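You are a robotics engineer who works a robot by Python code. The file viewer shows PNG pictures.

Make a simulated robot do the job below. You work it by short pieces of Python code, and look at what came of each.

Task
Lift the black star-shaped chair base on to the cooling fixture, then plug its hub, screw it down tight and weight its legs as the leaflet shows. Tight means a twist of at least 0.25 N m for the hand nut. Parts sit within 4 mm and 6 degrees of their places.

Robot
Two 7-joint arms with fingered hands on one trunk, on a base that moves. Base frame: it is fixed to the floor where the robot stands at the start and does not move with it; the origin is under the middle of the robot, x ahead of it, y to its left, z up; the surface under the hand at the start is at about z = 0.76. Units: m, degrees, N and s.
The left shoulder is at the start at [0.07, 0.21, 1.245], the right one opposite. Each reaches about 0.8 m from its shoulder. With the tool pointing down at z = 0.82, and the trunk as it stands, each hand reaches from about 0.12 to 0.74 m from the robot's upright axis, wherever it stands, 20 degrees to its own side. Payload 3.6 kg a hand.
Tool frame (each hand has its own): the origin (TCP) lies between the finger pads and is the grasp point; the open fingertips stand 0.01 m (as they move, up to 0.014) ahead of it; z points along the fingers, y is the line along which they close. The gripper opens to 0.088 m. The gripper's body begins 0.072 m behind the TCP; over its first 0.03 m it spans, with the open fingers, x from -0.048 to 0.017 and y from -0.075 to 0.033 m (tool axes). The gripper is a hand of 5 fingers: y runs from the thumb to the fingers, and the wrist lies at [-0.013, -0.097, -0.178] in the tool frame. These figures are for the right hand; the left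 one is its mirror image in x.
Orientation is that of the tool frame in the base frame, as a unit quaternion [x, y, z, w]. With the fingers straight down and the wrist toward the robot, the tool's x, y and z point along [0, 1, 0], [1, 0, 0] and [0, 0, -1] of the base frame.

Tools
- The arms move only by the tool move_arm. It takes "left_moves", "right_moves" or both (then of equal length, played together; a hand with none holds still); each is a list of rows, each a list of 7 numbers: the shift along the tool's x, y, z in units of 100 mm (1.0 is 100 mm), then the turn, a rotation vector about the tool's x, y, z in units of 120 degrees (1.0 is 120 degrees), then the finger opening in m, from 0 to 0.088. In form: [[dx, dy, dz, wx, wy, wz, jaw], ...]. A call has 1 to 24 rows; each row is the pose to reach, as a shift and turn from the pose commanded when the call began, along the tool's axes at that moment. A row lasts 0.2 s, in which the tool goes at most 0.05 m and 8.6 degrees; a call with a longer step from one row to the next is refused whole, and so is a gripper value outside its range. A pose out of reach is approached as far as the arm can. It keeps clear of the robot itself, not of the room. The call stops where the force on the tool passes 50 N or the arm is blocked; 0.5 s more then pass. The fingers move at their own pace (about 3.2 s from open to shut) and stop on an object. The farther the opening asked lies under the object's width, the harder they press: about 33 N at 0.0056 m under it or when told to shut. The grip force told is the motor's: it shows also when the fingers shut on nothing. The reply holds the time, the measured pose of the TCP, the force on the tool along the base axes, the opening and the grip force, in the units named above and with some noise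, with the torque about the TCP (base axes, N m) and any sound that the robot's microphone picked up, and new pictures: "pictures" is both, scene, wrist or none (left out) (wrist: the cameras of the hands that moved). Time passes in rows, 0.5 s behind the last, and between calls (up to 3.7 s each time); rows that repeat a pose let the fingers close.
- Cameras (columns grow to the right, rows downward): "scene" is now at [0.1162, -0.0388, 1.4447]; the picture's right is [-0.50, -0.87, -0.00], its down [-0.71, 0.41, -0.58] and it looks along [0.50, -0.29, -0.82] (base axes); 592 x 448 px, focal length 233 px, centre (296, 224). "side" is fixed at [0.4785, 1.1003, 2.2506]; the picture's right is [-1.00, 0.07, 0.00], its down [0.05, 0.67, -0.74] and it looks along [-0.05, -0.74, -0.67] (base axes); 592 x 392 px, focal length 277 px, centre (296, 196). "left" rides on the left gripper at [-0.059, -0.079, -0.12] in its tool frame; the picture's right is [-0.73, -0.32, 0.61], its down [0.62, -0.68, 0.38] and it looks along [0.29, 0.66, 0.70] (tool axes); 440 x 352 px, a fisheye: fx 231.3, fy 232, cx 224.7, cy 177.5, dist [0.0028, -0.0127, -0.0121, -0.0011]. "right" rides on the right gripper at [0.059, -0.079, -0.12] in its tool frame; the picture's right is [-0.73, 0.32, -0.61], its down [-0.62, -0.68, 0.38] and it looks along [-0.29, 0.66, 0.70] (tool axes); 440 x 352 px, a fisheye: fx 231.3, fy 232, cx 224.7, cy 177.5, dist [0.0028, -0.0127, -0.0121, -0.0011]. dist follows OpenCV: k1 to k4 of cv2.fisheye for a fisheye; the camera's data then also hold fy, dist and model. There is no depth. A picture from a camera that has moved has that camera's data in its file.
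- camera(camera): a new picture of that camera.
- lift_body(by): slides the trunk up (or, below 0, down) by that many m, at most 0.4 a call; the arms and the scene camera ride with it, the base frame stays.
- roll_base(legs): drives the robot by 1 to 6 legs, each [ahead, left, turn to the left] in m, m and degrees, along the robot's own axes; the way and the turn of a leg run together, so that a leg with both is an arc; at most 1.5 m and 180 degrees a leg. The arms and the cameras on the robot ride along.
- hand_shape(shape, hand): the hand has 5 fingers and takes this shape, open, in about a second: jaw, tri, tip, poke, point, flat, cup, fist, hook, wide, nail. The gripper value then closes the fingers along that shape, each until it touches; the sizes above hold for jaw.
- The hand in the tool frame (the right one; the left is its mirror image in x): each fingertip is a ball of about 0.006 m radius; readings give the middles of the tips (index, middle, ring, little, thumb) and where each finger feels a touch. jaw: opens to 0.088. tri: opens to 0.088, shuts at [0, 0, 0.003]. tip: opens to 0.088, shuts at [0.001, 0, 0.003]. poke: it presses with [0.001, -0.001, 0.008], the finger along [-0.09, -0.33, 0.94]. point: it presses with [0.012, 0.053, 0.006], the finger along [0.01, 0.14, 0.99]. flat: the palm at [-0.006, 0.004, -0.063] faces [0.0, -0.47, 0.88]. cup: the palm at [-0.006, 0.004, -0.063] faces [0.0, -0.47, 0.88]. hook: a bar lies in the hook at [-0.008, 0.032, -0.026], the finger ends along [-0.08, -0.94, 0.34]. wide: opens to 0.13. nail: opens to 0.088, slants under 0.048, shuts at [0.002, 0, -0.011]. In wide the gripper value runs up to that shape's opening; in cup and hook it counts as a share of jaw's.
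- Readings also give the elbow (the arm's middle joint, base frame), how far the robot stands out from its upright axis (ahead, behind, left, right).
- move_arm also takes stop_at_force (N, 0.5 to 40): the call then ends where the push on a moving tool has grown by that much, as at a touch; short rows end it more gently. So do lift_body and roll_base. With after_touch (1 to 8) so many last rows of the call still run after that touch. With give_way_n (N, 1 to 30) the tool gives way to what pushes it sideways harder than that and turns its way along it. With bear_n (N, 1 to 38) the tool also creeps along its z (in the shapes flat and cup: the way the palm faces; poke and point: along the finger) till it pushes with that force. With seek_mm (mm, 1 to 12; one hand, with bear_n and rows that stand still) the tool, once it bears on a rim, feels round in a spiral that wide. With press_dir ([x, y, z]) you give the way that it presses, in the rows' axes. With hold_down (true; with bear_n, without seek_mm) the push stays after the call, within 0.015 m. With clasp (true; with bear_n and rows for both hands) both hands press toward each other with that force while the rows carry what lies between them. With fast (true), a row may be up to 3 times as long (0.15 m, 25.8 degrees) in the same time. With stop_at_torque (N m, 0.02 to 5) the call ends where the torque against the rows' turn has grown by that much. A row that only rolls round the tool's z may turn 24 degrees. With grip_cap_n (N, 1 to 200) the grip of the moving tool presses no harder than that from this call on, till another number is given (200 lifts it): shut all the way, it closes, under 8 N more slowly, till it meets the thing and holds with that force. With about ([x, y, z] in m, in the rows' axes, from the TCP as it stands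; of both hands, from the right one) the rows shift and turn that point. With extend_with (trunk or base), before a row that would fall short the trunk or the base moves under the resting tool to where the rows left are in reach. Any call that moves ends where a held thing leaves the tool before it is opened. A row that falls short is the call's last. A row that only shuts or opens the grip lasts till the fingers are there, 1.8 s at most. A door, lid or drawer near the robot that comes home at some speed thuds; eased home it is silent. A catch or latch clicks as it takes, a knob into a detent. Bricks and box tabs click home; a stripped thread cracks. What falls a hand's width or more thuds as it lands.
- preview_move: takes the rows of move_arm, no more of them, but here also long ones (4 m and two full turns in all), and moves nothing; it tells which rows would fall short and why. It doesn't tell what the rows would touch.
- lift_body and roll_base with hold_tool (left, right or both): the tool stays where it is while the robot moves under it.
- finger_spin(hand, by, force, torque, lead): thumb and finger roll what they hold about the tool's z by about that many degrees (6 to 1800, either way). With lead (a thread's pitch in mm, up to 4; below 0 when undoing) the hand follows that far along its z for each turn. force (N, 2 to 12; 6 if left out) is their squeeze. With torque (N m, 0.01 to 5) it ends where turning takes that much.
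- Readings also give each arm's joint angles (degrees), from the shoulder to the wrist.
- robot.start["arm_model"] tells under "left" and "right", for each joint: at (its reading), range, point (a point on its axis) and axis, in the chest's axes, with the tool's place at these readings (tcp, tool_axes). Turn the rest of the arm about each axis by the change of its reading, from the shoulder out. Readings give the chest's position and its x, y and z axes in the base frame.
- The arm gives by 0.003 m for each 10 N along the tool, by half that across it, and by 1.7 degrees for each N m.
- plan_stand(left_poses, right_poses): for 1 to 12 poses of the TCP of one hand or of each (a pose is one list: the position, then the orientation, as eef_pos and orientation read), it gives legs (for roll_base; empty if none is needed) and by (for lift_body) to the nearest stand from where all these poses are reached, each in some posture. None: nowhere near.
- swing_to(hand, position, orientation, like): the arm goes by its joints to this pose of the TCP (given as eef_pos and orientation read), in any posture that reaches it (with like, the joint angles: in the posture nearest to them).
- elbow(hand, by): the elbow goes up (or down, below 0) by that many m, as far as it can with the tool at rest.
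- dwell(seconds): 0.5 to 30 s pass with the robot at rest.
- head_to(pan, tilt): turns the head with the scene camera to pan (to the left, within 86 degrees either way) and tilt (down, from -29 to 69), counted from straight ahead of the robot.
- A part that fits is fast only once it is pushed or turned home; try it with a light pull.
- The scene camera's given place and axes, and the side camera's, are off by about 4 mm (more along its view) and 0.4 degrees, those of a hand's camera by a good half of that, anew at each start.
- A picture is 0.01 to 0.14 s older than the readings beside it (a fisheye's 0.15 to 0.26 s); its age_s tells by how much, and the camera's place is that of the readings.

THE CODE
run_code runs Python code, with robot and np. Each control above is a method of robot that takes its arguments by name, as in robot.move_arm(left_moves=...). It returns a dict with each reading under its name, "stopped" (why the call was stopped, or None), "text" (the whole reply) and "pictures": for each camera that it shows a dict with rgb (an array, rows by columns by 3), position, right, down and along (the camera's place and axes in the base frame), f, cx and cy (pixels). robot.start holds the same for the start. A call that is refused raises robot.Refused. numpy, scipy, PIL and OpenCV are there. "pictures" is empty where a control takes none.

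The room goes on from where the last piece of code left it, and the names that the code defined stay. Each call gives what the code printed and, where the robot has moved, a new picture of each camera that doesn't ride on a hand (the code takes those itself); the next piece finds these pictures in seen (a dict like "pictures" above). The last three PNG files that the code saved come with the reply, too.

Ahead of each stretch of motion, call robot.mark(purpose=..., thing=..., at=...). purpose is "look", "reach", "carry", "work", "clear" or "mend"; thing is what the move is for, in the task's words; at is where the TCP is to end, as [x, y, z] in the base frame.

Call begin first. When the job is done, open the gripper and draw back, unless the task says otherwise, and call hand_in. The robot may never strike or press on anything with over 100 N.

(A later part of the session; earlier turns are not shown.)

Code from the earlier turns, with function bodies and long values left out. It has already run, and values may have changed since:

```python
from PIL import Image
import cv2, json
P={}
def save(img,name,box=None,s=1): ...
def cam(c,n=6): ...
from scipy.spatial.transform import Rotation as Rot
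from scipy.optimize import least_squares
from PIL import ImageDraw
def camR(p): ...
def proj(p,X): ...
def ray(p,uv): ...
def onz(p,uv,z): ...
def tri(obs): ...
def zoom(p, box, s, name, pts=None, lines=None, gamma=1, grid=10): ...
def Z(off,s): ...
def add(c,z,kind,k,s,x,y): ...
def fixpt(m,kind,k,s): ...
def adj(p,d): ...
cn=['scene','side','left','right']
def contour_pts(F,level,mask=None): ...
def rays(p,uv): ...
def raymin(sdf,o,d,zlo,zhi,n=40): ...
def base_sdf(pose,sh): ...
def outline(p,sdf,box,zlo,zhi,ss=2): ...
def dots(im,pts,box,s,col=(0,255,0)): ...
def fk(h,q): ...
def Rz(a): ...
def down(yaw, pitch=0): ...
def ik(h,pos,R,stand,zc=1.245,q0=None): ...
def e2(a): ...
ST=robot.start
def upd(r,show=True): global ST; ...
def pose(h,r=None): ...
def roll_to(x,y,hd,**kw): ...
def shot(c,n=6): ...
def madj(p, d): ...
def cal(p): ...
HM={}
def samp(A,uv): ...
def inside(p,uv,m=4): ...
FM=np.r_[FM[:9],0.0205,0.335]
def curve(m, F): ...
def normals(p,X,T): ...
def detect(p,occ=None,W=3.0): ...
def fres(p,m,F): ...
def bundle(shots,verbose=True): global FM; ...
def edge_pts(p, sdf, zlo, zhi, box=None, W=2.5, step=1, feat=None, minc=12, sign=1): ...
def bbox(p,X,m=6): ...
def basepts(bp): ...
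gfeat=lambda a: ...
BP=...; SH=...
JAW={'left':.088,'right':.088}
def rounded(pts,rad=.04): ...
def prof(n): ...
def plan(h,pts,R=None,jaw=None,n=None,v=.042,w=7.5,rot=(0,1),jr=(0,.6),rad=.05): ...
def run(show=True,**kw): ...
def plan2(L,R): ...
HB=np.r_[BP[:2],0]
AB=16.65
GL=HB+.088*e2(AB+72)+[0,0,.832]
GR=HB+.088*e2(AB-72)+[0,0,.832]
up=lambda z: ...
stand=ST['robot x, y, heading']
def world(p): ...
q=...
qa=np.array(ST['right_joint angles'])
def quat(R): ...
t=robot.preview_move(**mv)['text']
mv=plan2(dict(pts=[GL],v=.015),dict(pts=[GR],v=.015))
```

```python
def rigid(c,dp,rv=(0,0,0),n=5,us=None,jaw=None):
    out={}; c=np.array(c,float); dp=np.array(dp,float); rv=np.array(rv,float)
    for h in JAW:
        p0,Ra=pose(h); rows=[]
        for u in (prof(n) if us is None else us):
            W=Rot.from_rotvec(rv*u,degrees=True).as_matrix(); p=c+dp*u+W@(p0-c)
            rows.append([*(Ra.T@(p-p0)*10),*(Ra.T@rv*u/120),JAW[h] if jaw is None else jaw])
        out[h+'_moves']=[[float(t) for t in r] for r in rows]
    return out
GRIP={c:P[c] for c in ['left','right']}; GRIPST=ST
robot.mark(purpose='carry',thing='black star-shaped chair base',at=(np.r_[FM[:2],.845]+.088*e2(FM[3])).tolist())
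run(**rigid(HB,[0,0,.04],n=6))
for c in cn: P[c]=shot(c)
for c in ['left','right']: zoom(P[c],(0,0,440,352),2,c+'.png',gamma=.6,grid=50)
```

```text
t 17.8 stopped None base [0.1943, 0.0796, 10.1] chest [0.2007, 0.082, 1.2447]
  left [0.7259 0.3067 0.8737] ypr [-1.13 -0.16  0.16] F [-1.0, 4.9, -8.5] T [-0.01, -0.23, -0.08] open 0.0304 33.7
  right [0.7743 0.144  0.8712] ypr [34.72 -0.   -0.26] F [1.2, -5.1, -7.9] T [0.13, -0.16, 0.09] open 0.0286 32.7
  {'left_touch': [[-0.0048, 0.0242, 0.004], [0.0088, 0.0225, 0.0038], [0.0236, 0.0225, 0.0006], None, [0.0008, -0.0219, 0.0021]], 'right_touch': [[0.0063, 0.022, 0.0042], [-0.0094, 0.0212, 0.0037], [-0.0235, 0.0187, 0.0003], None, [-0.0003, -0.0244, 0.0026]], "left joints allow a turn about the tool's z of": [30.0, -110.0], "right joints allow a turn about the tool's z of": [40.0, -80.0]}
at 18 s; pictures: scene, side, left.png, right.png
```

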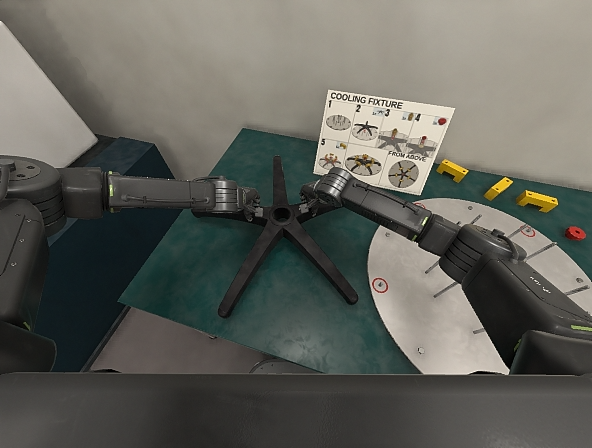

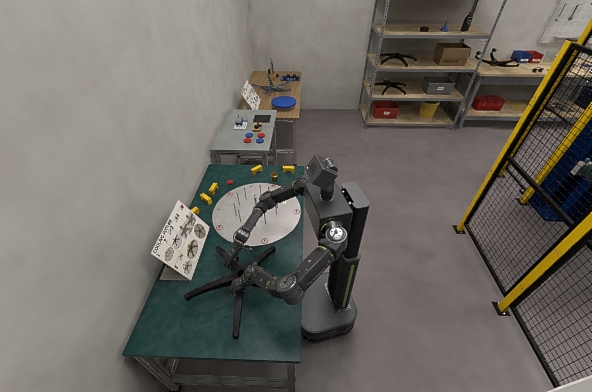

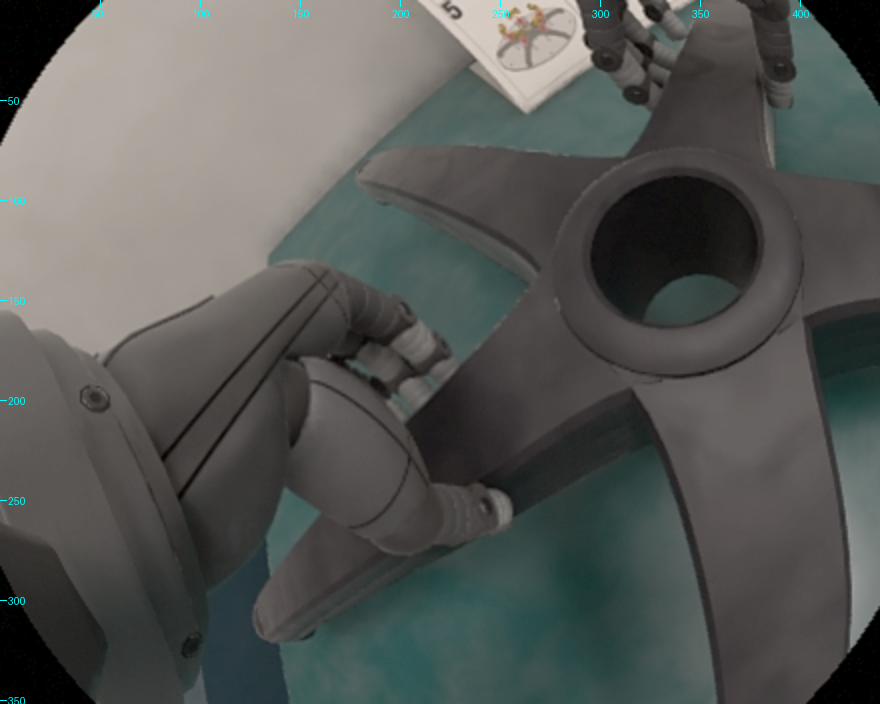

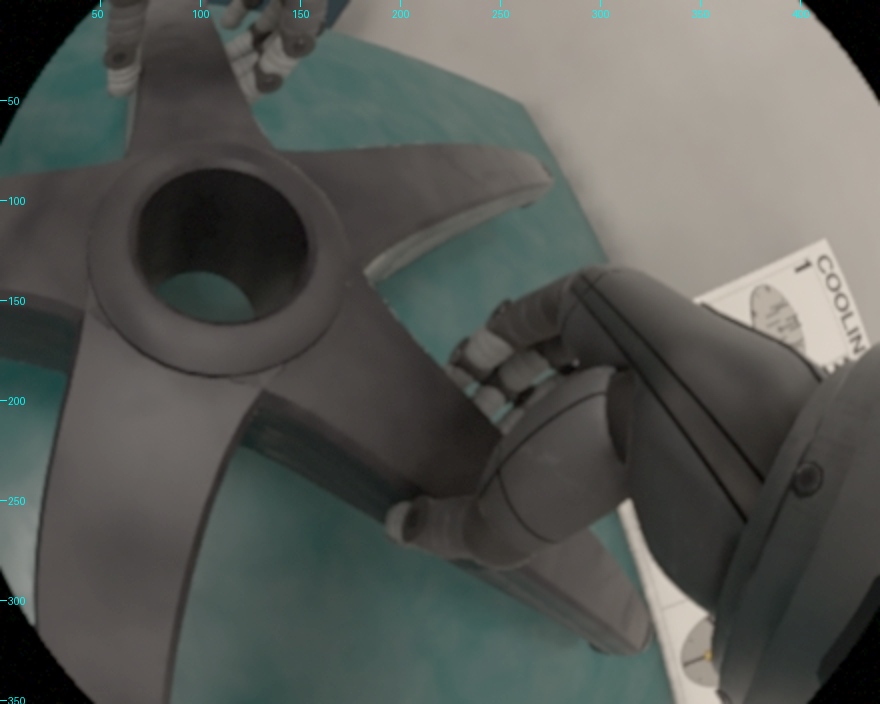

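```python
def fitbase(use,bp0,feats=None,Ws=(8,4,2.5),verbose=True,minc=9,excl=None):
    bp=np.array(bp0,float)
    for W in Ws:
        zlo,zhi=bp[2]-.04,bp[2]+.13
        E=[edge_pts(p,base_sdf(bp,SH),zlo,min(zhi,p['position'][2]-.01),bbox(p,basepts(bp)) if p['name'] in('scene','side') else (0,0,440,352),W=W if p['name'] in HM else max(2.5,W/2),step=2,feat=feats or gfeat,minc=minc) for p in use]
        if excl: E=[e[excl(p,e)] for p,e in zip(use,E)]
        Dr=[rays(p,e) for p,e in zip(use,E)]
        def res(x):
            f=base_sdf(bp+(x-1)*np.r_[1,1,1,100,100,100],SH); r=[]
            for p,d in zip(use,Dr):
                v,t=raymin(f,p['position'],d,zlo,min(zhi,p['position'][2]-.01),n=32); r.append(v/np.maximum(t,.4)*p['f'])
            return np.concatenate(r)
        S=least_squares(res,np.ones(6),x_scale=.01,diff_step=2e-4,loss='cauchy',f_scale=.4*W/2.5,max_nfev=20)
        bp=bp+(S.x-1)*np.r_[1,1,1,100,100,100]
        if verbose: print(bp,np.median(abs(S.fun)).round(2),[len(e) for e in E])
    return bp,E
def baseR(bp): return Rot.from_euler('zyx',[bp[3],bp[5],bp[4]],degrees=True).as_matrix()
def feet(bp): return np.array([bp[:3]+baseR(bp)@(FM[4]*e2(72*k)) for k in range(5)])
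use=[cal(P[c]) for c in cn]
B1,E=fitbase(use,[.728,.219,.789,16.6,1.6,-5.5])
print(feet(B1))
for h in JAW:
    a,R=pose(h); k=72 if h=='left' else -72
    print(h,[ (Rz(-k)@baseR(B1).T@(a+R@t-B1[:3])).round(4) for t in ST[h+'_touch'] if t is not None])
for i in (0,2):
    p=use[i]; box=(180,140,380,330) if i==0 else (0,0,440,352); s=5 if i==0 else 2.5
    dots(dots(zoom(p,box,s,None,gamma=.55,grid=50),outline(p,base_sdf(B1,SH),box,.75,.92,1),box,s,(255,255,0)),E[i],box,s,(255,0,0)).save('ab'[i//2]+'.png')
```

```text
[ 0.7275  0.2185  0.7907 16.0183  0.4479 -4.5589] 0.28 [424, 225, 462, 511]
[ 0.7276  0.2188  0.7902 16.0681  0.8234 -4.3707] 0.27 [423, 211, 389, 489]
[ 0.7277  0.219   0.79   16.0982  0.992  -4.328 ] 0.24 [417, 217, 372, 441]
[[ 1.0133  0.3013  0.8131]
 [ 0.7375  0.5169  0.7959]
 [ 0.4481  0.3209  0.7706]
 [ 0.545  -0.016   0.7721]
 [ 0.8943 -0.0281  0.7983]]
left [array([ 0.0847, -0.0254,  0.0764]), array([ 0.0983, -0.0235,  0.0765]), array([ 0.1131, -0.0235,  0.0795]), array([0.0897, 0.0205, 0.0815])]
right [array([0.0838, 0.024 , 0.0731]), array([0.0995, 0.0234, 0.0733]), array([0.1138, 0.0213, 0.0765]), array([ 0.091 , -0.0221,  0.0779])]
at 18 s; pictures: a.png, b.png
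```

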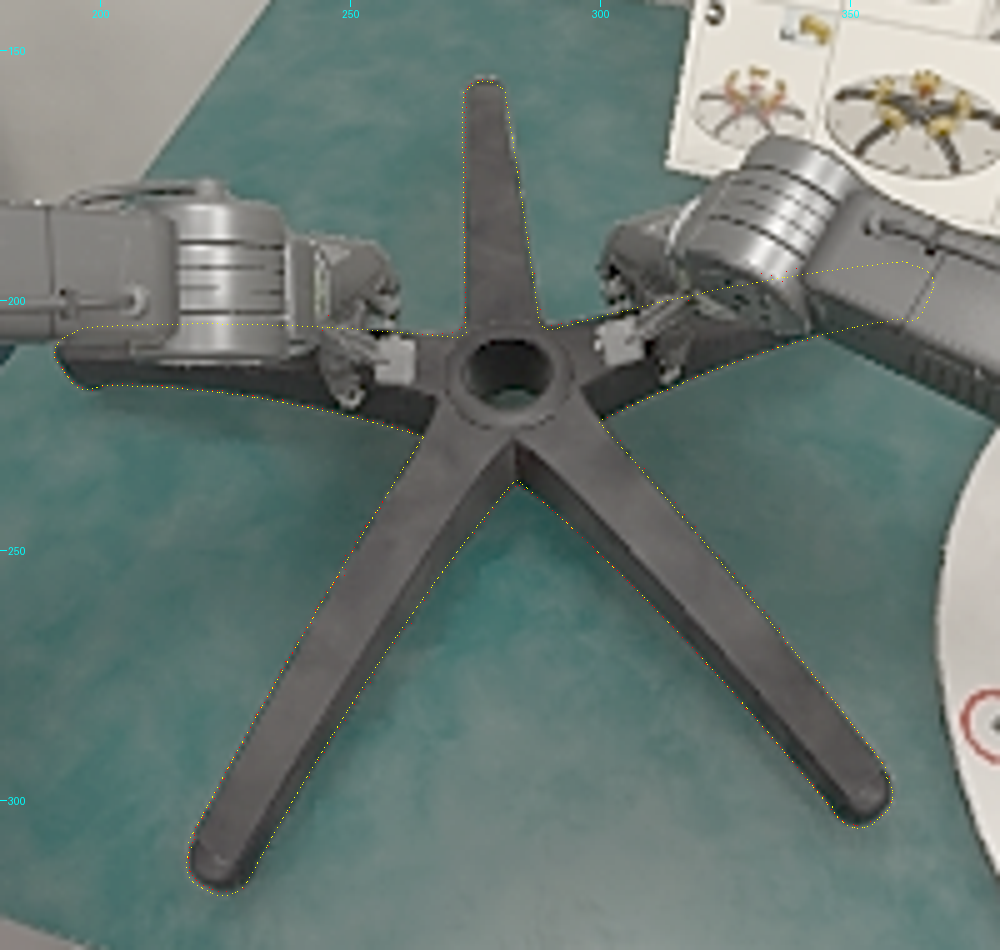

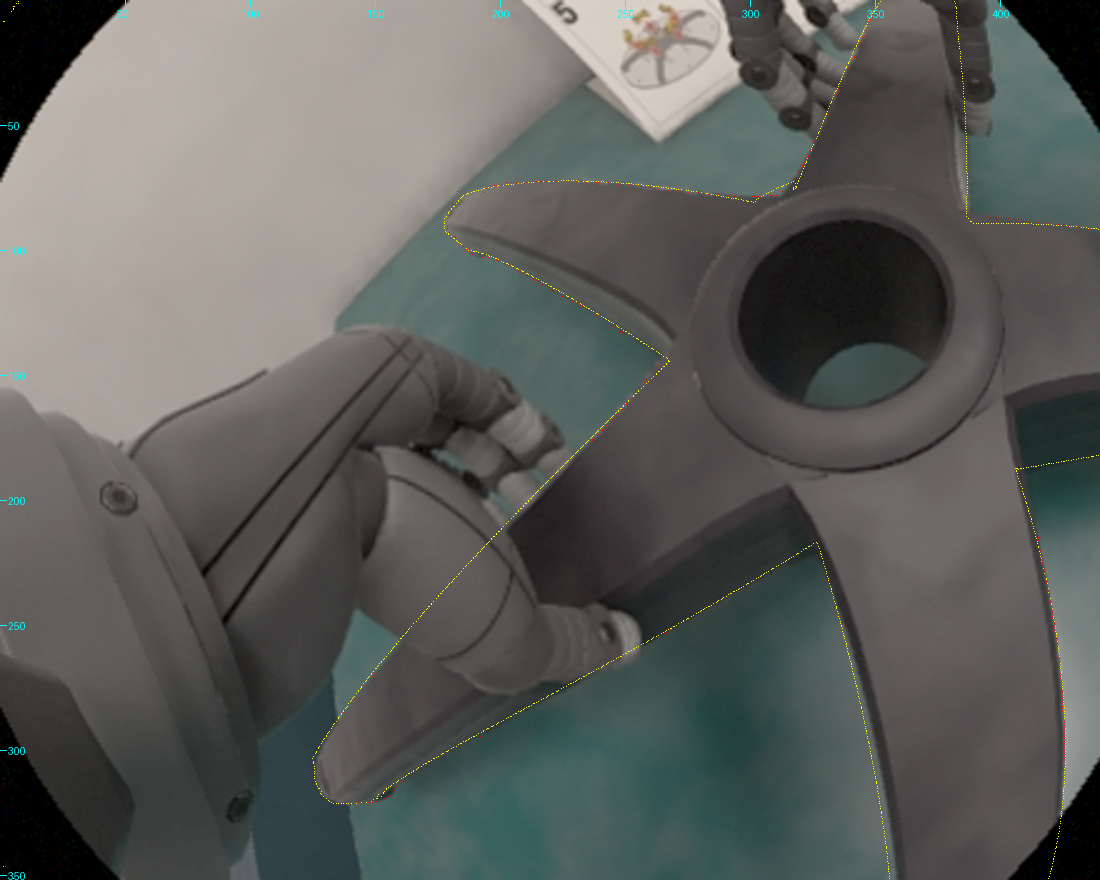

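```python
A0={c:P[c] for c in ['left','right']}
upd(robot.dwell(seconds=1.0))
def hubshift(a,b,c):
    box=(280,70,405,195) if c=='left' else (40,65,180,195)
    g=lambda p: p['rgb'][box[1]:box[3],box[0]:box[2],0].astype(np.float32)
    w=np.eye(2,3,dtype=np.float32); cc,w=cv2.findTransformECC(g(a),g(b),w,cv2.MOTION_TRANSLATION); return w[:,2],round(cc,3)
for c in ['left','right']:
    P[c]=shot(c); print(c,hubshift(A0[c],P[c],c))
print(ST['left_fingertips'],ST['right_fingertips'])
```

```text
t 18.8 stopped None base [0.1943, 0.0796, 10.1] chest [0.2006, 0.082, 1.2447]
  left [0.7257 0.3067 0.8737] ypr [-1.3  -0.32  0.17] F [-1.0, 5.0, -7.4] T [-0.02, -0.19, -0.16] open 0.0305 33.0
  right [0.7744 0.1439 0.8712] ypr [34.82 -0.06 -0.36] F [1.8, -4.5, -7.9] T [0.14, -0.23, 0.12] open 0.0285 32.6
  {'left_mean force': [-1.7, 4.39, -7.45], 'left_touch': [[-0.005, 0.0236, 0.0043], [0.0098, 0.0234, 0.0045], [0.0226, 0.0211, 0.0002], None, [0.0009, -0.0232, 0.0023]], 'right_mean force': [1.8, -4.91, -7.79], 'right_touch': [[0.0062, 0.0219, 0.0033], [-0.0087, 0.021, 0.0034], [-0.0226, 0.0185, 0.0], None, [-0.0005, -0.0245, 0.0021]]}
left (array([-0.1038, -0.7768], dtype=float32), 0.998)
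right (array([-0.3723,  0.3747], dtype=float32), 0.99)
[[-0.0048, 0.027, 0.0035], [0.0092, 0.026, 0.003], [0.0227, 0.025, 0.0], [0.0353, 0.0215, -0.0101], [0.0009, -0.0262, 0.0037]] [[0.0058, 0.0254, 0.0033], [-0.0103, 0.024, 0.0031], [-0.0227, 0.0223, 0.0], [-0.0349, 0.0179, -0.0102], [-0.001, -0.027, 0.003]]
at 19 s; pictures: scene, side
```

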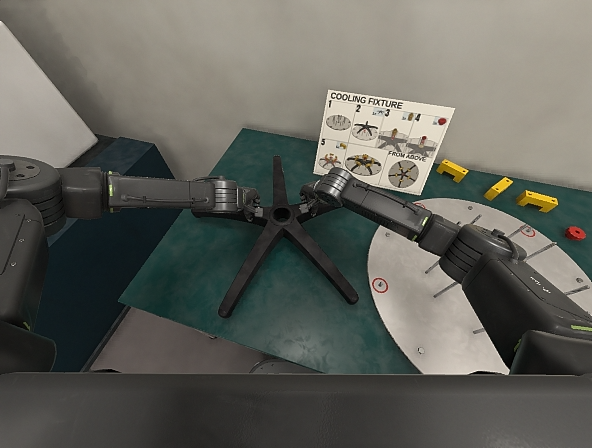

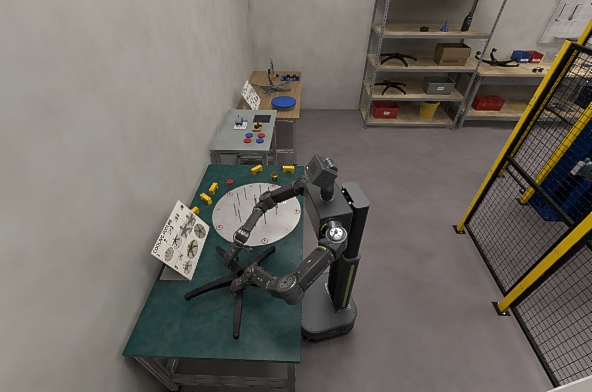

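```python
def planeview(p,o,ex,ey,rx,ry,s=8000,gamma=.5,tick=.01):
    xs=np.arange(rx[0],rx[1],1/s); ys=np.arange(ry[0],ry[1],1/s); X,Y=np.meshgrid(xs,ys)
    uv=proj(p,np.array(o)+X.reshape(-1,1)*ex+Y.reshape(-1,1)*ey).reshape(*X.shape,2).astype(np.float32)-.5
    a=cv2.remap(p['rgb'],uv[...,0],uv[...,1],cv2.INTER_CUBIC); im=Image.fromarray((255*(a/255.)**gamma).astype(np.uint8)); d=ImageDraw.Draw(im)
    if tick:
      for x in np.arange(np.ceil(rx[0]/tick)*tick,rx[1],tick):
        d.text(((x-rx[0])*s-6,2),'%d'%round(x*1000),fill=(0,255,255))
        for y in np.arange(np.ceil(ry[0]/tick)*tick,ry[1],tick):
            u,v=(x-rx[0])*s,(y-ry[0])*s; d.ellipse([u-1,v-1,u+1,v+1],fill=(0,255,255)); d.text((2,v-5),'%d'%round(y*1000),fill=(0,255,255))
    return im
a,R=pose('right')
planeview(cal(P['left']),a+.008*R[:,0],R[:,1],R[:,2],(-.06,.06),(-.07,.04)).save('a.png')
a,R=pose('right',GRIPST)
planeview(cal(GRIP['left']),a+.008*R[:,0],R[:,1],R[:,2],(-.06,.06),(-.07,.04)).save('b.png')
B0,E=fitbase([cal(GRIP[c]) for c in JAW],BP,Ws=(4,2.5))
```

```text
[ 0.7223  0.218   0.7638 16.9947 -0.4471  0.5774] 0.35 [237, 381]
[ 0.7233  0.2184  0.7631 17.0472 -0.3966  0.2867] 0.25 [284, 346]
at 19 s; pictures: a.png, b.png
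```

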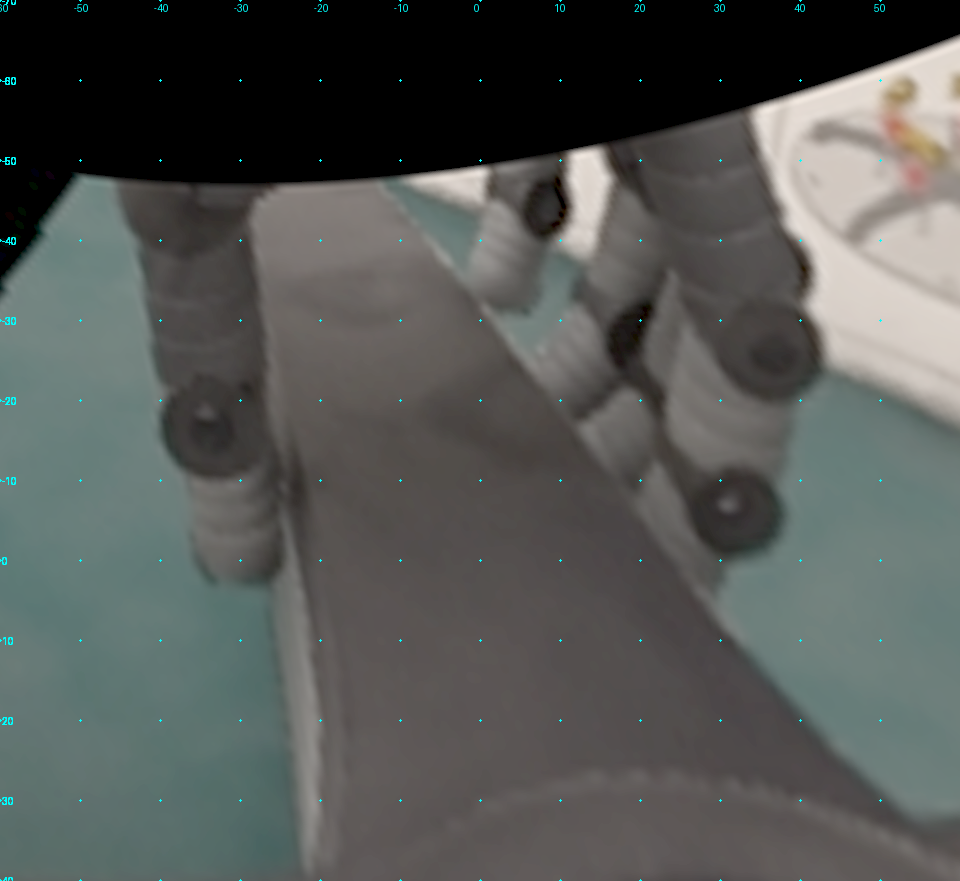

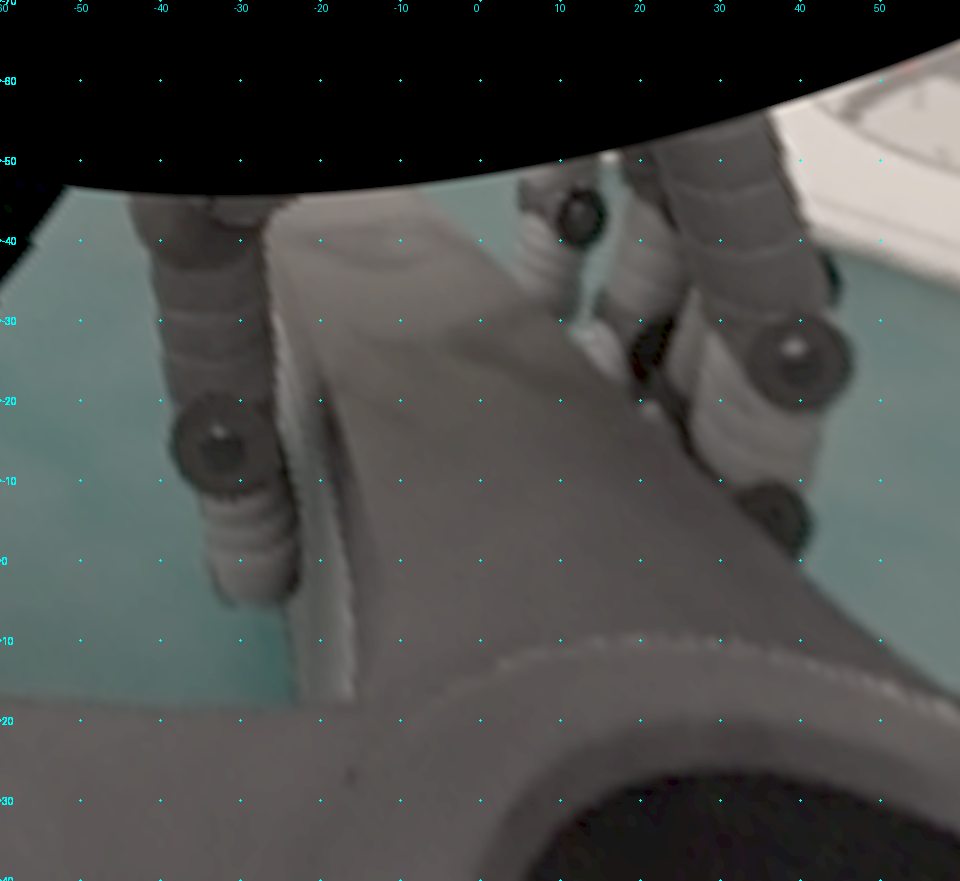

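```python
def tiltfix(bp):
    z=baseR(bp)[:,2]; ax=np.cross(z,[0,0,1]); return np.degrees(ax/np.linalg.norm(ax)*np.arcsin(np.linalg.norm(ax)))
HB=np.array([.7225,.218,0]); AB=16.3
GL=HB+.078*e2(AB+72)+up(.821); GR=HB+.078*e2(AB-72)+up(.821)
robot.mark(purpose='mend',thing='black star-shaped chair base',at=GL.tolist())
run(**rigid(B1[:3],HB+up(.762)-B1[:3],tiltfix(B1),n=7))
for c in cn: P[c]=shot(c)
B2,E=fitbase([cal(P[c]) for c in cn],[*HB[:2],.764,16.2,0,0],Ws=(6,3,2.5))
```

```text
t 20.6 stopped None base [0.1943, 0.0796, 10.1] chest [0.2013, 0.0823, 1.246]
  left [0.726  0.3088 0.8446] ypr [-1.73  3.96 -0.79] F [-0.8, 5.8, -3.9] T [-0.03, -0.11, -0.17] open 0.0301 33.0
  right [0.7754 0.1437 0.8414] ypr [35.21  3.81  1.12] F [2.4, -5.8, -3.1] T [0.08, -0.11, 0.18] open 0.0286 33.3
  {'left_touch': [[-0.0046, 0.0241, 0.0037], [0.0089, 0.0225, 0.0037], [0.0223, 0.0203, 0.0001], None, [-0.0005, -0.021, 0.0033]], 'right_touch': [[0.0062, 0.0222, 0.0041], [-0.0086, 0.0214, 0.0046], [-0.023, 0.0194, -0.0001], None, [-0.0005, -0.0235, 0.0033]], "left joints allow a turn about the tool's z of": [20.0, -100.0], "right joints allow a turn about the tool's z of": [90.0, -70.0]}
[ 0.7219  0.2174  0.7639 16.4591 -0.5468  0.2975] 0.32 [435, 219, 457, 511]
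[ 0.7226  0.2178  0.7635 16.4655 -0.4948  0.1808] 0.27 [437, 212, 334, 428]
[ 0.7226  0.2181  0.763  16.5352 -0.3234  0.1601] 0.27 [442, 211, 306, 386]
at 21 s; pictures: scene, side
```

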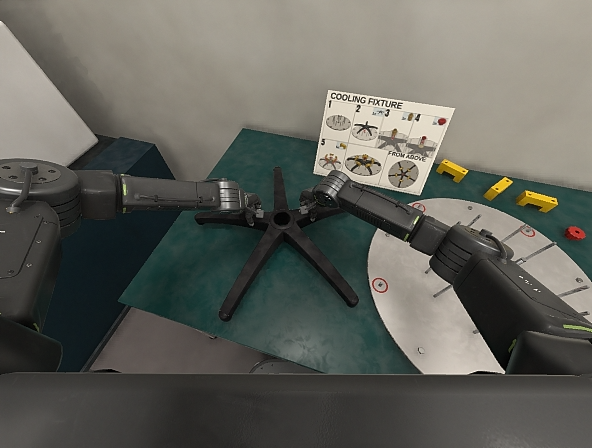

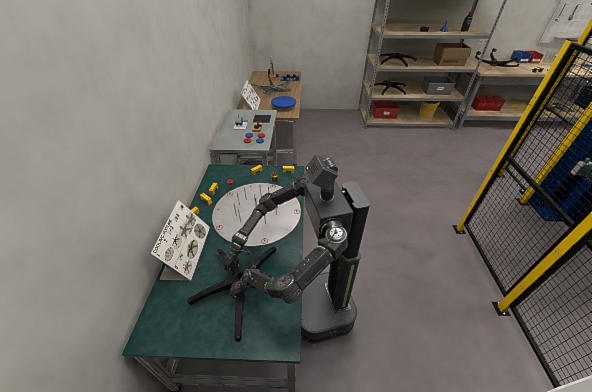

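```python
AB=16.5; HB=np.array([.7228,.218,0])
GL=HB+.078*e2(AB+72)+up(.821); GR=HB+.078*e2(AB-72)+up(.821)
o=[[0,0,0,0,0,0,.056]]
run(left_moves=o,right_moves=o)
mv=plan2(dict(pts=[GL],R=down(AB-18,-6),v=.01),dict(pts=[GR],R=down(AB+18,-6),v=.01))
run(**mv,stop_at_force=10)
if not ST['stopped']:
    o=[[0,0,0,0,0,0,0.]]*4
    run(left_moves=o,right_moves=o)
    for c in ['left','right']: P[c]=shot(c); zoom(P[c],(0,0,440,352),2,c+'.png',gamma=.6,grid=50)
```

```text
t 22.2 stopped None base [0.1943, 0.0796, 10.1] chest [0.1993, 0.0811, 1.2451]
  left [0.7245 0.3068 0.8428] ypr [-1.57  4.2  -0.87] F [0.9, -0.5, 0.2] T [0.0, 0.01, -0.02] open 0.0559 0.0
  right [0.7736 0.145  0.84  ] ypr [34.97  4.13  1.47] F [-0.4, -0.6, -0.7] T [0.01, -0.02, 0.02] open 0.0566 0.0
  {'left_mean force': [-0.45, 1.86, -0.15], 'right_mean force': [1.35, -1.31, -0.55], "left joints allow a turn about the tool's z of": [20.0, -100.0], "right joints allow a turn about the tool's z of": [90.0, -70.0]}
t 23.9 stopped None base [0.1943, 0.0796, 10.1] chest [0.2002, 0.0803, 1.245]
  left [0.7258 0.2955 0.8227] ypr [-1.48  6.08 -0.32] F [0.0, -0.4, 0.1] T [0.01, 0.02, 0.01] open 0.0555 0.0
  right [0.7682 0.1545 0.8226] ypr [34.52  5.95  0.24] F [0.2, 0.8, -0.1] T [-0.02, -0.02, -0.03] open 0.0566 0.1
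  {"left joints allow a turn about the tool's z of": [20.0, -100.0], "right joints allow a turn about the tool's z of": [90.0, -60.0]}
t 25.5 stopped None base [0.1943, 0.0796, 10.1] chest [0.1995, 0.0806, 1.2456]
  left [0.7244 0.2956 0.822 ] ypr [-1.72  5.83 -0.25] F [-1.7, 2.4, 0.3] T [0.0, -0.03, -0.13] open 0.0358 33.0
  right [0.7678 0.1546 0.8229] ypr [34.62  5.9   0.14] F [0.8, -1.7, 0.0] T [0.1, -0.08, 0.14] open 0.0359 32.8
  {'left_mean force': [-0.7, 0.52, 0.09], 'left_touch': [[-0.0042, 0.0258, 0.0044], [0.0084, 0.0248, 0.0029], [0.0228, 0.0223, 0.0013], [0.0353, 0.0214, -0.01], [-0.0001, -0.024, 0.0021]], 'right_mean force': [0.45, -0.26, -0.04], 'right_touch': [[0.0051, 0.0266, 0.004], [-0.0085, 0.0238, 0.0039], [-0.0226, 0.0227, 0.0009], [-0.0346, 0.02, -0.0093], [-0.0002, -0.0239, 0.0022]], "left joints allow a turn about the tool's z of": [20.0, -100.0], "right joints allow a turn about the tool's z of": [90.0, -60.0]}
at 26 s; pictures: scene, side, left.png, right.png
```

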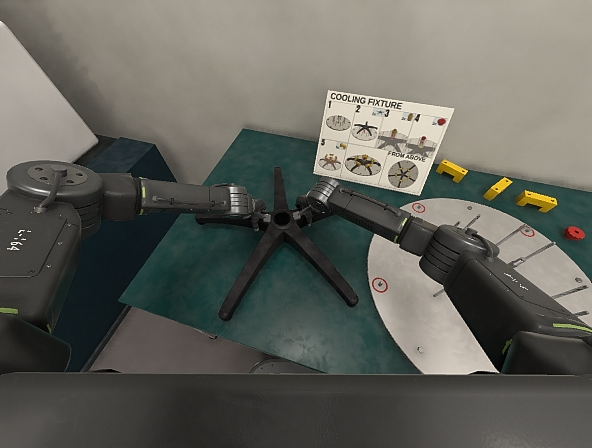

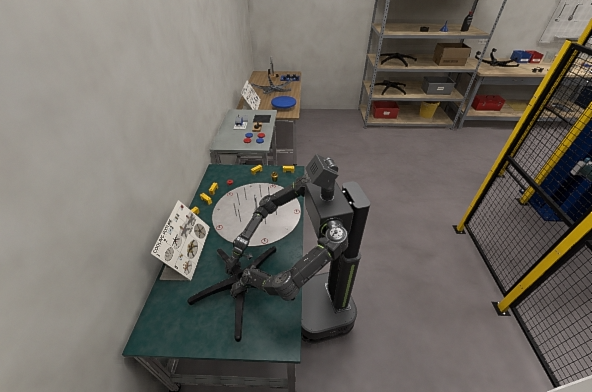

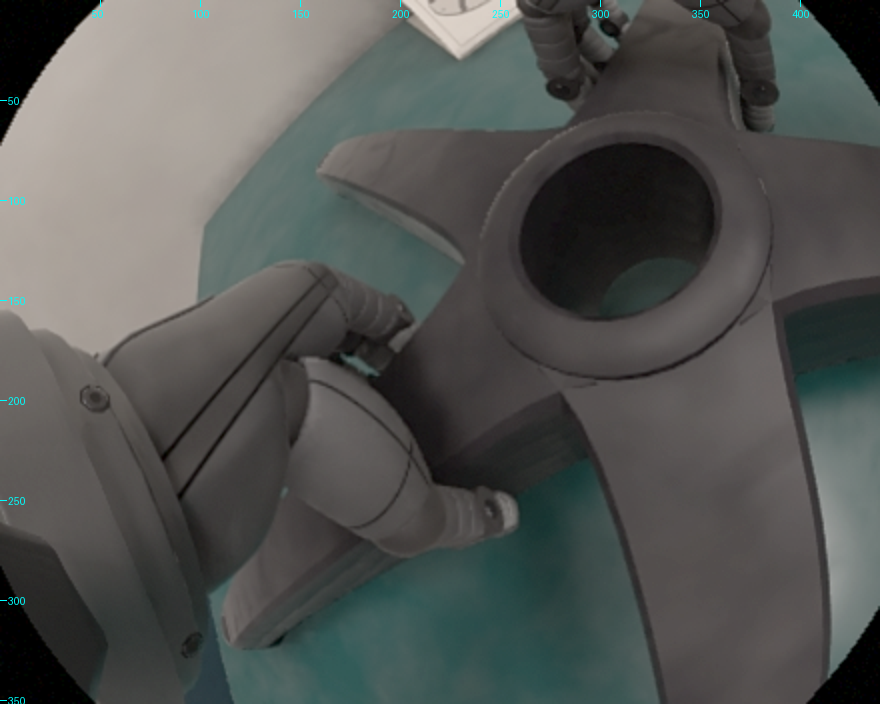

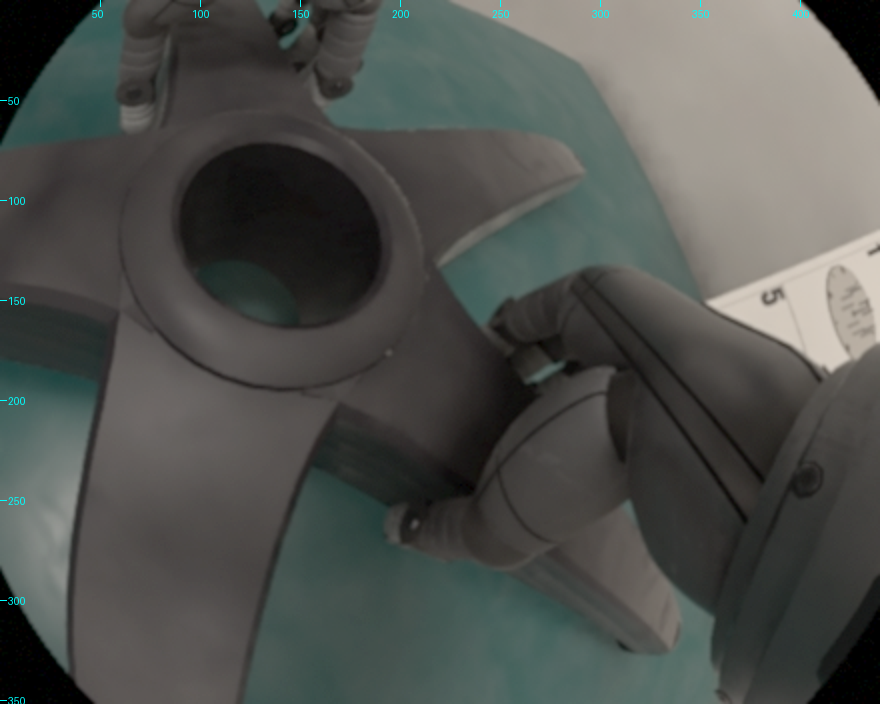

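```python
GRIP={c:P[c] for c in ['left','right']}; GRIPST=ST
robot.mark(purpose='carry',thing='black star-shaped chair base',at=(np.r_[FM[:2],.835]+.078*e2(FM[3])).tolist())
run(**rigid(HB,[0,0,.03],us=[.03,.08,.16,.28,.45,.65,.85,1]))
for c in cn: P[c]=shot(c)
for c in ['left','right']:
    zoom(P[c],(0,0,440,352),2,c+'.png',gamma=.6,grid=50)
    try: print(hubshift(GRIP[c],P[c],c))
    except Exception as e: print('x')
B1,E=fitbase([cal(P[c]) for c in cn],[.724,.218,.789,16.5,0,-1]); print(feet(B1))
```

```text
t 27.6 stopped None base [0.1943, 0.0796, 10.1] chest [0.202, 0.0813, 1.2453]
  left [0.7249 0.2977 0.8508] ypr [-1.64  5.83 -0.41] F [-0.8, 1.0, -7.6] T [-0.04, -0.17, -0.16] open 0.0352 32.5
  right [0.7686 0.1554 0.8515] ypr [34.77  5.64  0.15] F [0.7, -2.4, -7.2] T [0.12, -0.2, 0.14] open 0.0347 33.1
  {'left_touch': [[-0.0049, 0.0258, 0.0037], [0.0095, 0.0256, 0.0046], [0.0223, 0.0235, 0.0015], [0.0346, 0.0213, -0.0101], [0.0001, -0.0238, 0.0023]], 'right_touch': [[0.005, 0.0255, 0.0042], [-0.0093, 0.0235, 0.0043], [-0.0233, 0.0232, 0.0008], [-0.035, 0.02, -0.0104], [0.0007, -0.0252, 0.0022]], "left joints allow a turn about the tool's z of": [20.0, -100.0], "right joints allow a turn about the tool's z of": [90.0, -70.0]}
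(array([0.2123, 0.3936], dtype=float32), 0.989)
(array([-0.5627,  1.0714], dtype=float32), 0.993)
[ 0.7248  0.2186  0.7916 16.6257  0.4571 -0.1509] 0.29 [420, 229, 325, 463]
[ 0.7254  0.2188  0.7912 16.5904  0.5558 -0.1985] 0.24 [417, 202, 261, 437]
[ 0.7257  0.2187  0.7908 16.4995  0.334  -0.2017] 0.23 [416, 206, 288, 364]
[[ 1.0116  0.3033  0.7923]
 [ 0.7335  0.5167  0.7926]
 [ 0.4447  0.3182  0.7904]
 [ 0.5442 -0.0179  0.7888]
 [ 0.8946 -0.0271  0.79  ]]
at 28 s; pictures: scene, side, left.png, right.png
```

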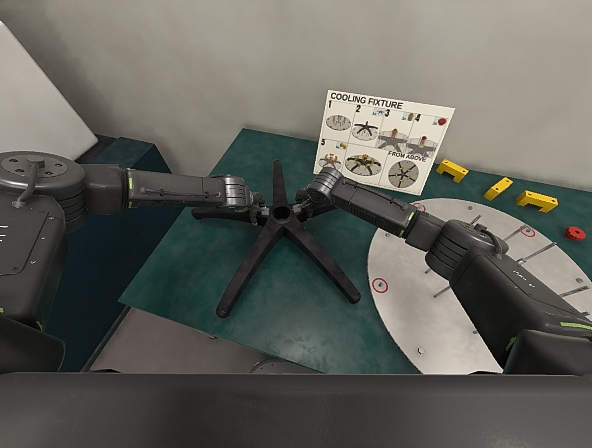

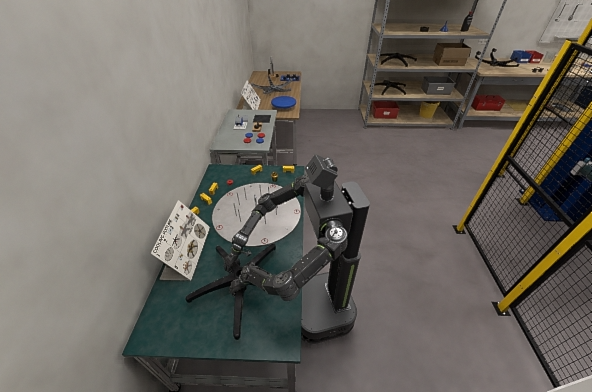

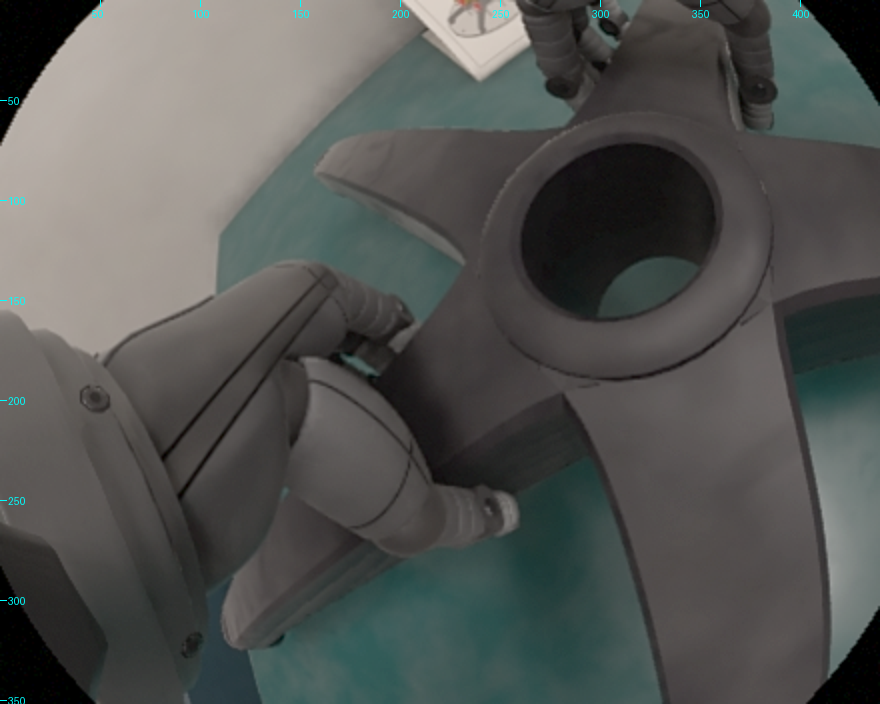

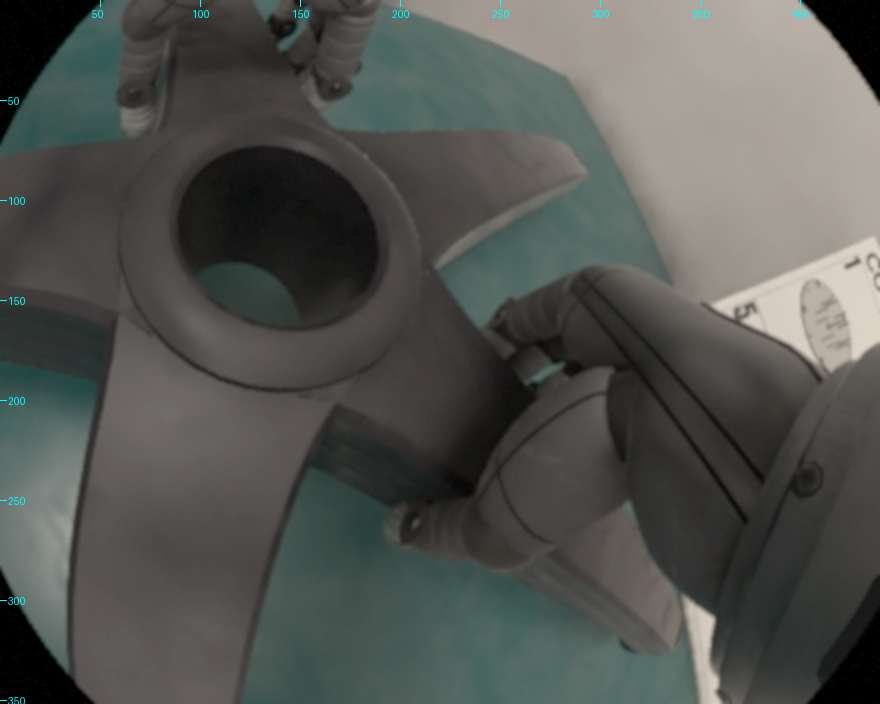

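```python
AF=FM[3]-72
mv=rigid(B1[:3],[-.02,0,.02],[0,0,AF-B1[3]],n=8); t=robot.preview_move(**mv)['text']; print(t)
assert 'fall short' not in t
upd(robot.lift_body(by=.145))
for c in ['left','right']: print(hubshift(GRIP[c],cam(c,2),c))
run(**mv)
for c in cn: P[c]=shot(c)
for c in ['left','right']: print(hubshift(GRIP[c],P[c],c))
B3,E=fitbase([cal(P[c]) for c in cn],[B1[0]-.02,B1[1],B1[2]+.165,AF,0,0],Ws=(6,2.5)); print(feet(B3))
```

```text
every row is in reach
left fingertips at the last pose, as now bent (base frame): [[0.716, 0.295, 0.866], [0.712, 0.308, 0.866], [0.709, 0.321, 0.869], [0.705, 0.333, 0.879], [0.661, 0.288, 0.872]]
right fingertips at the last pose, as now bent (base frame): [[0.775, 0.189, 0.866], [0.787, 0.179, 0.866], [0.796, 0.169, 0.869], [0.804, 0.16, 0.88], [0.741, 0.145, 0.872]]
t 30.0 stopped None base [0.1943, 0.0796, 10.1] chest [0.2029, 0.0813, 1.3905]
  left [0.7271 0.2959 0.995 ] ypr [-1.4   6.07 -0.32] F [-1.1, 1.6, -6.3] T [-0.03, -0.19, -0.21] open 0.0334 33.1
  right [0.7696 0.1552 0.9946] ypr [34.51  6.    0.08] F [0.6, -1.4, -7.0] T [0.16, -0.14, 0.16] open 0.0348 33.0
  {'left_touch': [[-0.0049, 0.0261, 0.0039], [0.0087, 0.0254, 0.0045], [0.0245, 0.0239, 0.0015], [0.0349, 0.0208, -0.0099], [0.0, -0.0233, 0.002]], 'right_touch': [[0.0055, 0.0251, 0.0038], [-0.0094, 0.0253, 0.0033], [-0.0226, 0.0229, 0.0009], [-0.0354, 0.0194, -0.0095], [-0.0001, -0.0253, 0.002]]}
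(array([0.9784, 1.4144], dtype=float32), 0.958)
(array([-0.63  ,  0.7653], dtype=float32), 0.957)
t 33.0 stopped None base [0.1943, 0.0796, 10.1] chest [0.203, 0.0812, 1.3891]
  left [0.6868 0.2944 1.0178] ypr [11.94  5.96 -0.11] F [0.4, 0.7, -7.3] T [-0.02, -0.14, -0.25] open 0.0334 33.5
  right [0.7608 0.1652 1.018 ] ypr [47.37  6.11  0.2 ] F [-1.8, 1.5, -6.9] T [0.24, -0.09, 0.35] open 0.0345 32.8
  {'left_touch': [[-0.0053, 0.0265, 0.0033], [0.0091, 0.0254, 0.0045], [0.0235, 0.0244, 0.0009], [0.0349, 0.021, -0.01], [0.0002, -0.0239, 0.0015]], 'right_touch': [[0.0052, 0.0245, 0.004], [-0.0095, 0.0242, 0.0043], [-0.0226, 0.023, 0.0015], [-0.0344, 0.0204, -0.0096], [0.0005, -0.0252, 0.0018]], "left joints allow a turn about the tool's z of": [40.0, -100.0], "right joints allow a turn about the tool's z of": [100.0, -70.0]}
(array([1.1187, 1.4273], dtype=float32), 0.946)
(array([-2.0193,  1.7866], dtype=float32), 0.949)
[ 0.7028  0.2176  0.9587 29.7303  0.2377  0.0791] 0.26 [456, 231, 327, 403]
[ 0.7025  0.218   0.9585 29.7969  0.7728  0.4314] 0.21 [457, 218, 304, 392]
[[ 0.9613  0.3662  0.9585]
 [ 0.6416  0.5098  0.9629]
 [ 0.4061  0.2502  0.9611]
 [ 0.5803 -0.0539  0.9557]
 [ 0.9234  0.0178  0.9541]]
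at 33 s; pictures: scene, side
```

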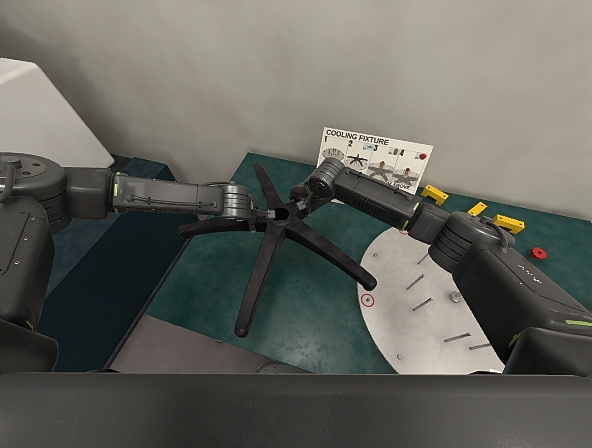

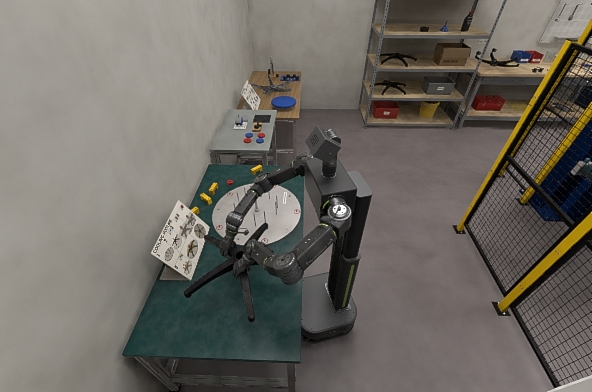

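```python
a,b,c=ST['robot x, y, heading']
roll_to(a+FM[0]-B3[0],b+FM[1]-B3[1],c)
for c in cn: P[c]=shot(c)
for c in ['left','right']:
    zoom(P[c],(0,0,440,352),2,c+'.png',gamma=.7,grid=50)
```

```text
t 37.0 stopped None base [0.1503, -0.5288, 9.8] chest [0.1583, -0.5289, 1.3906]
  left [ 0.6432 -0.3189  1.0173] ypr [11.62  5.96 -0.13] F [1.1, -2.1, -7.4] T [-0.02, -0.11, -0.31] open 0.0334 33.5
  right [ 0.7181 -0.4486  1.0169] ypr [47.12  6.15  0.29] F [-0.9, 1.5, -7.1] T [0.28, -0.11, 0.33] open 0.0341 33.3
  {'left_touch': [[-0.005, 0.0257, 0.0041], [0.0092, 0.0251, 0.0042], [0.0237, 0.024, 0.0008], [0.0359, 0.0211, -0.0102], [-0.0001, -0.024, 0.002]], 'right_touch': [[0.0047, 0.0248, 0.0037], [-0.0093, 0.0244, 0.0035], [-0.0233, 0.0231, 0.0004], [-0.0345, 0.0207, -0.0098], [0.0009, -0.0252, 0.0023]]}
at 37 s; pictures: scene, side, left.png, right.png
```

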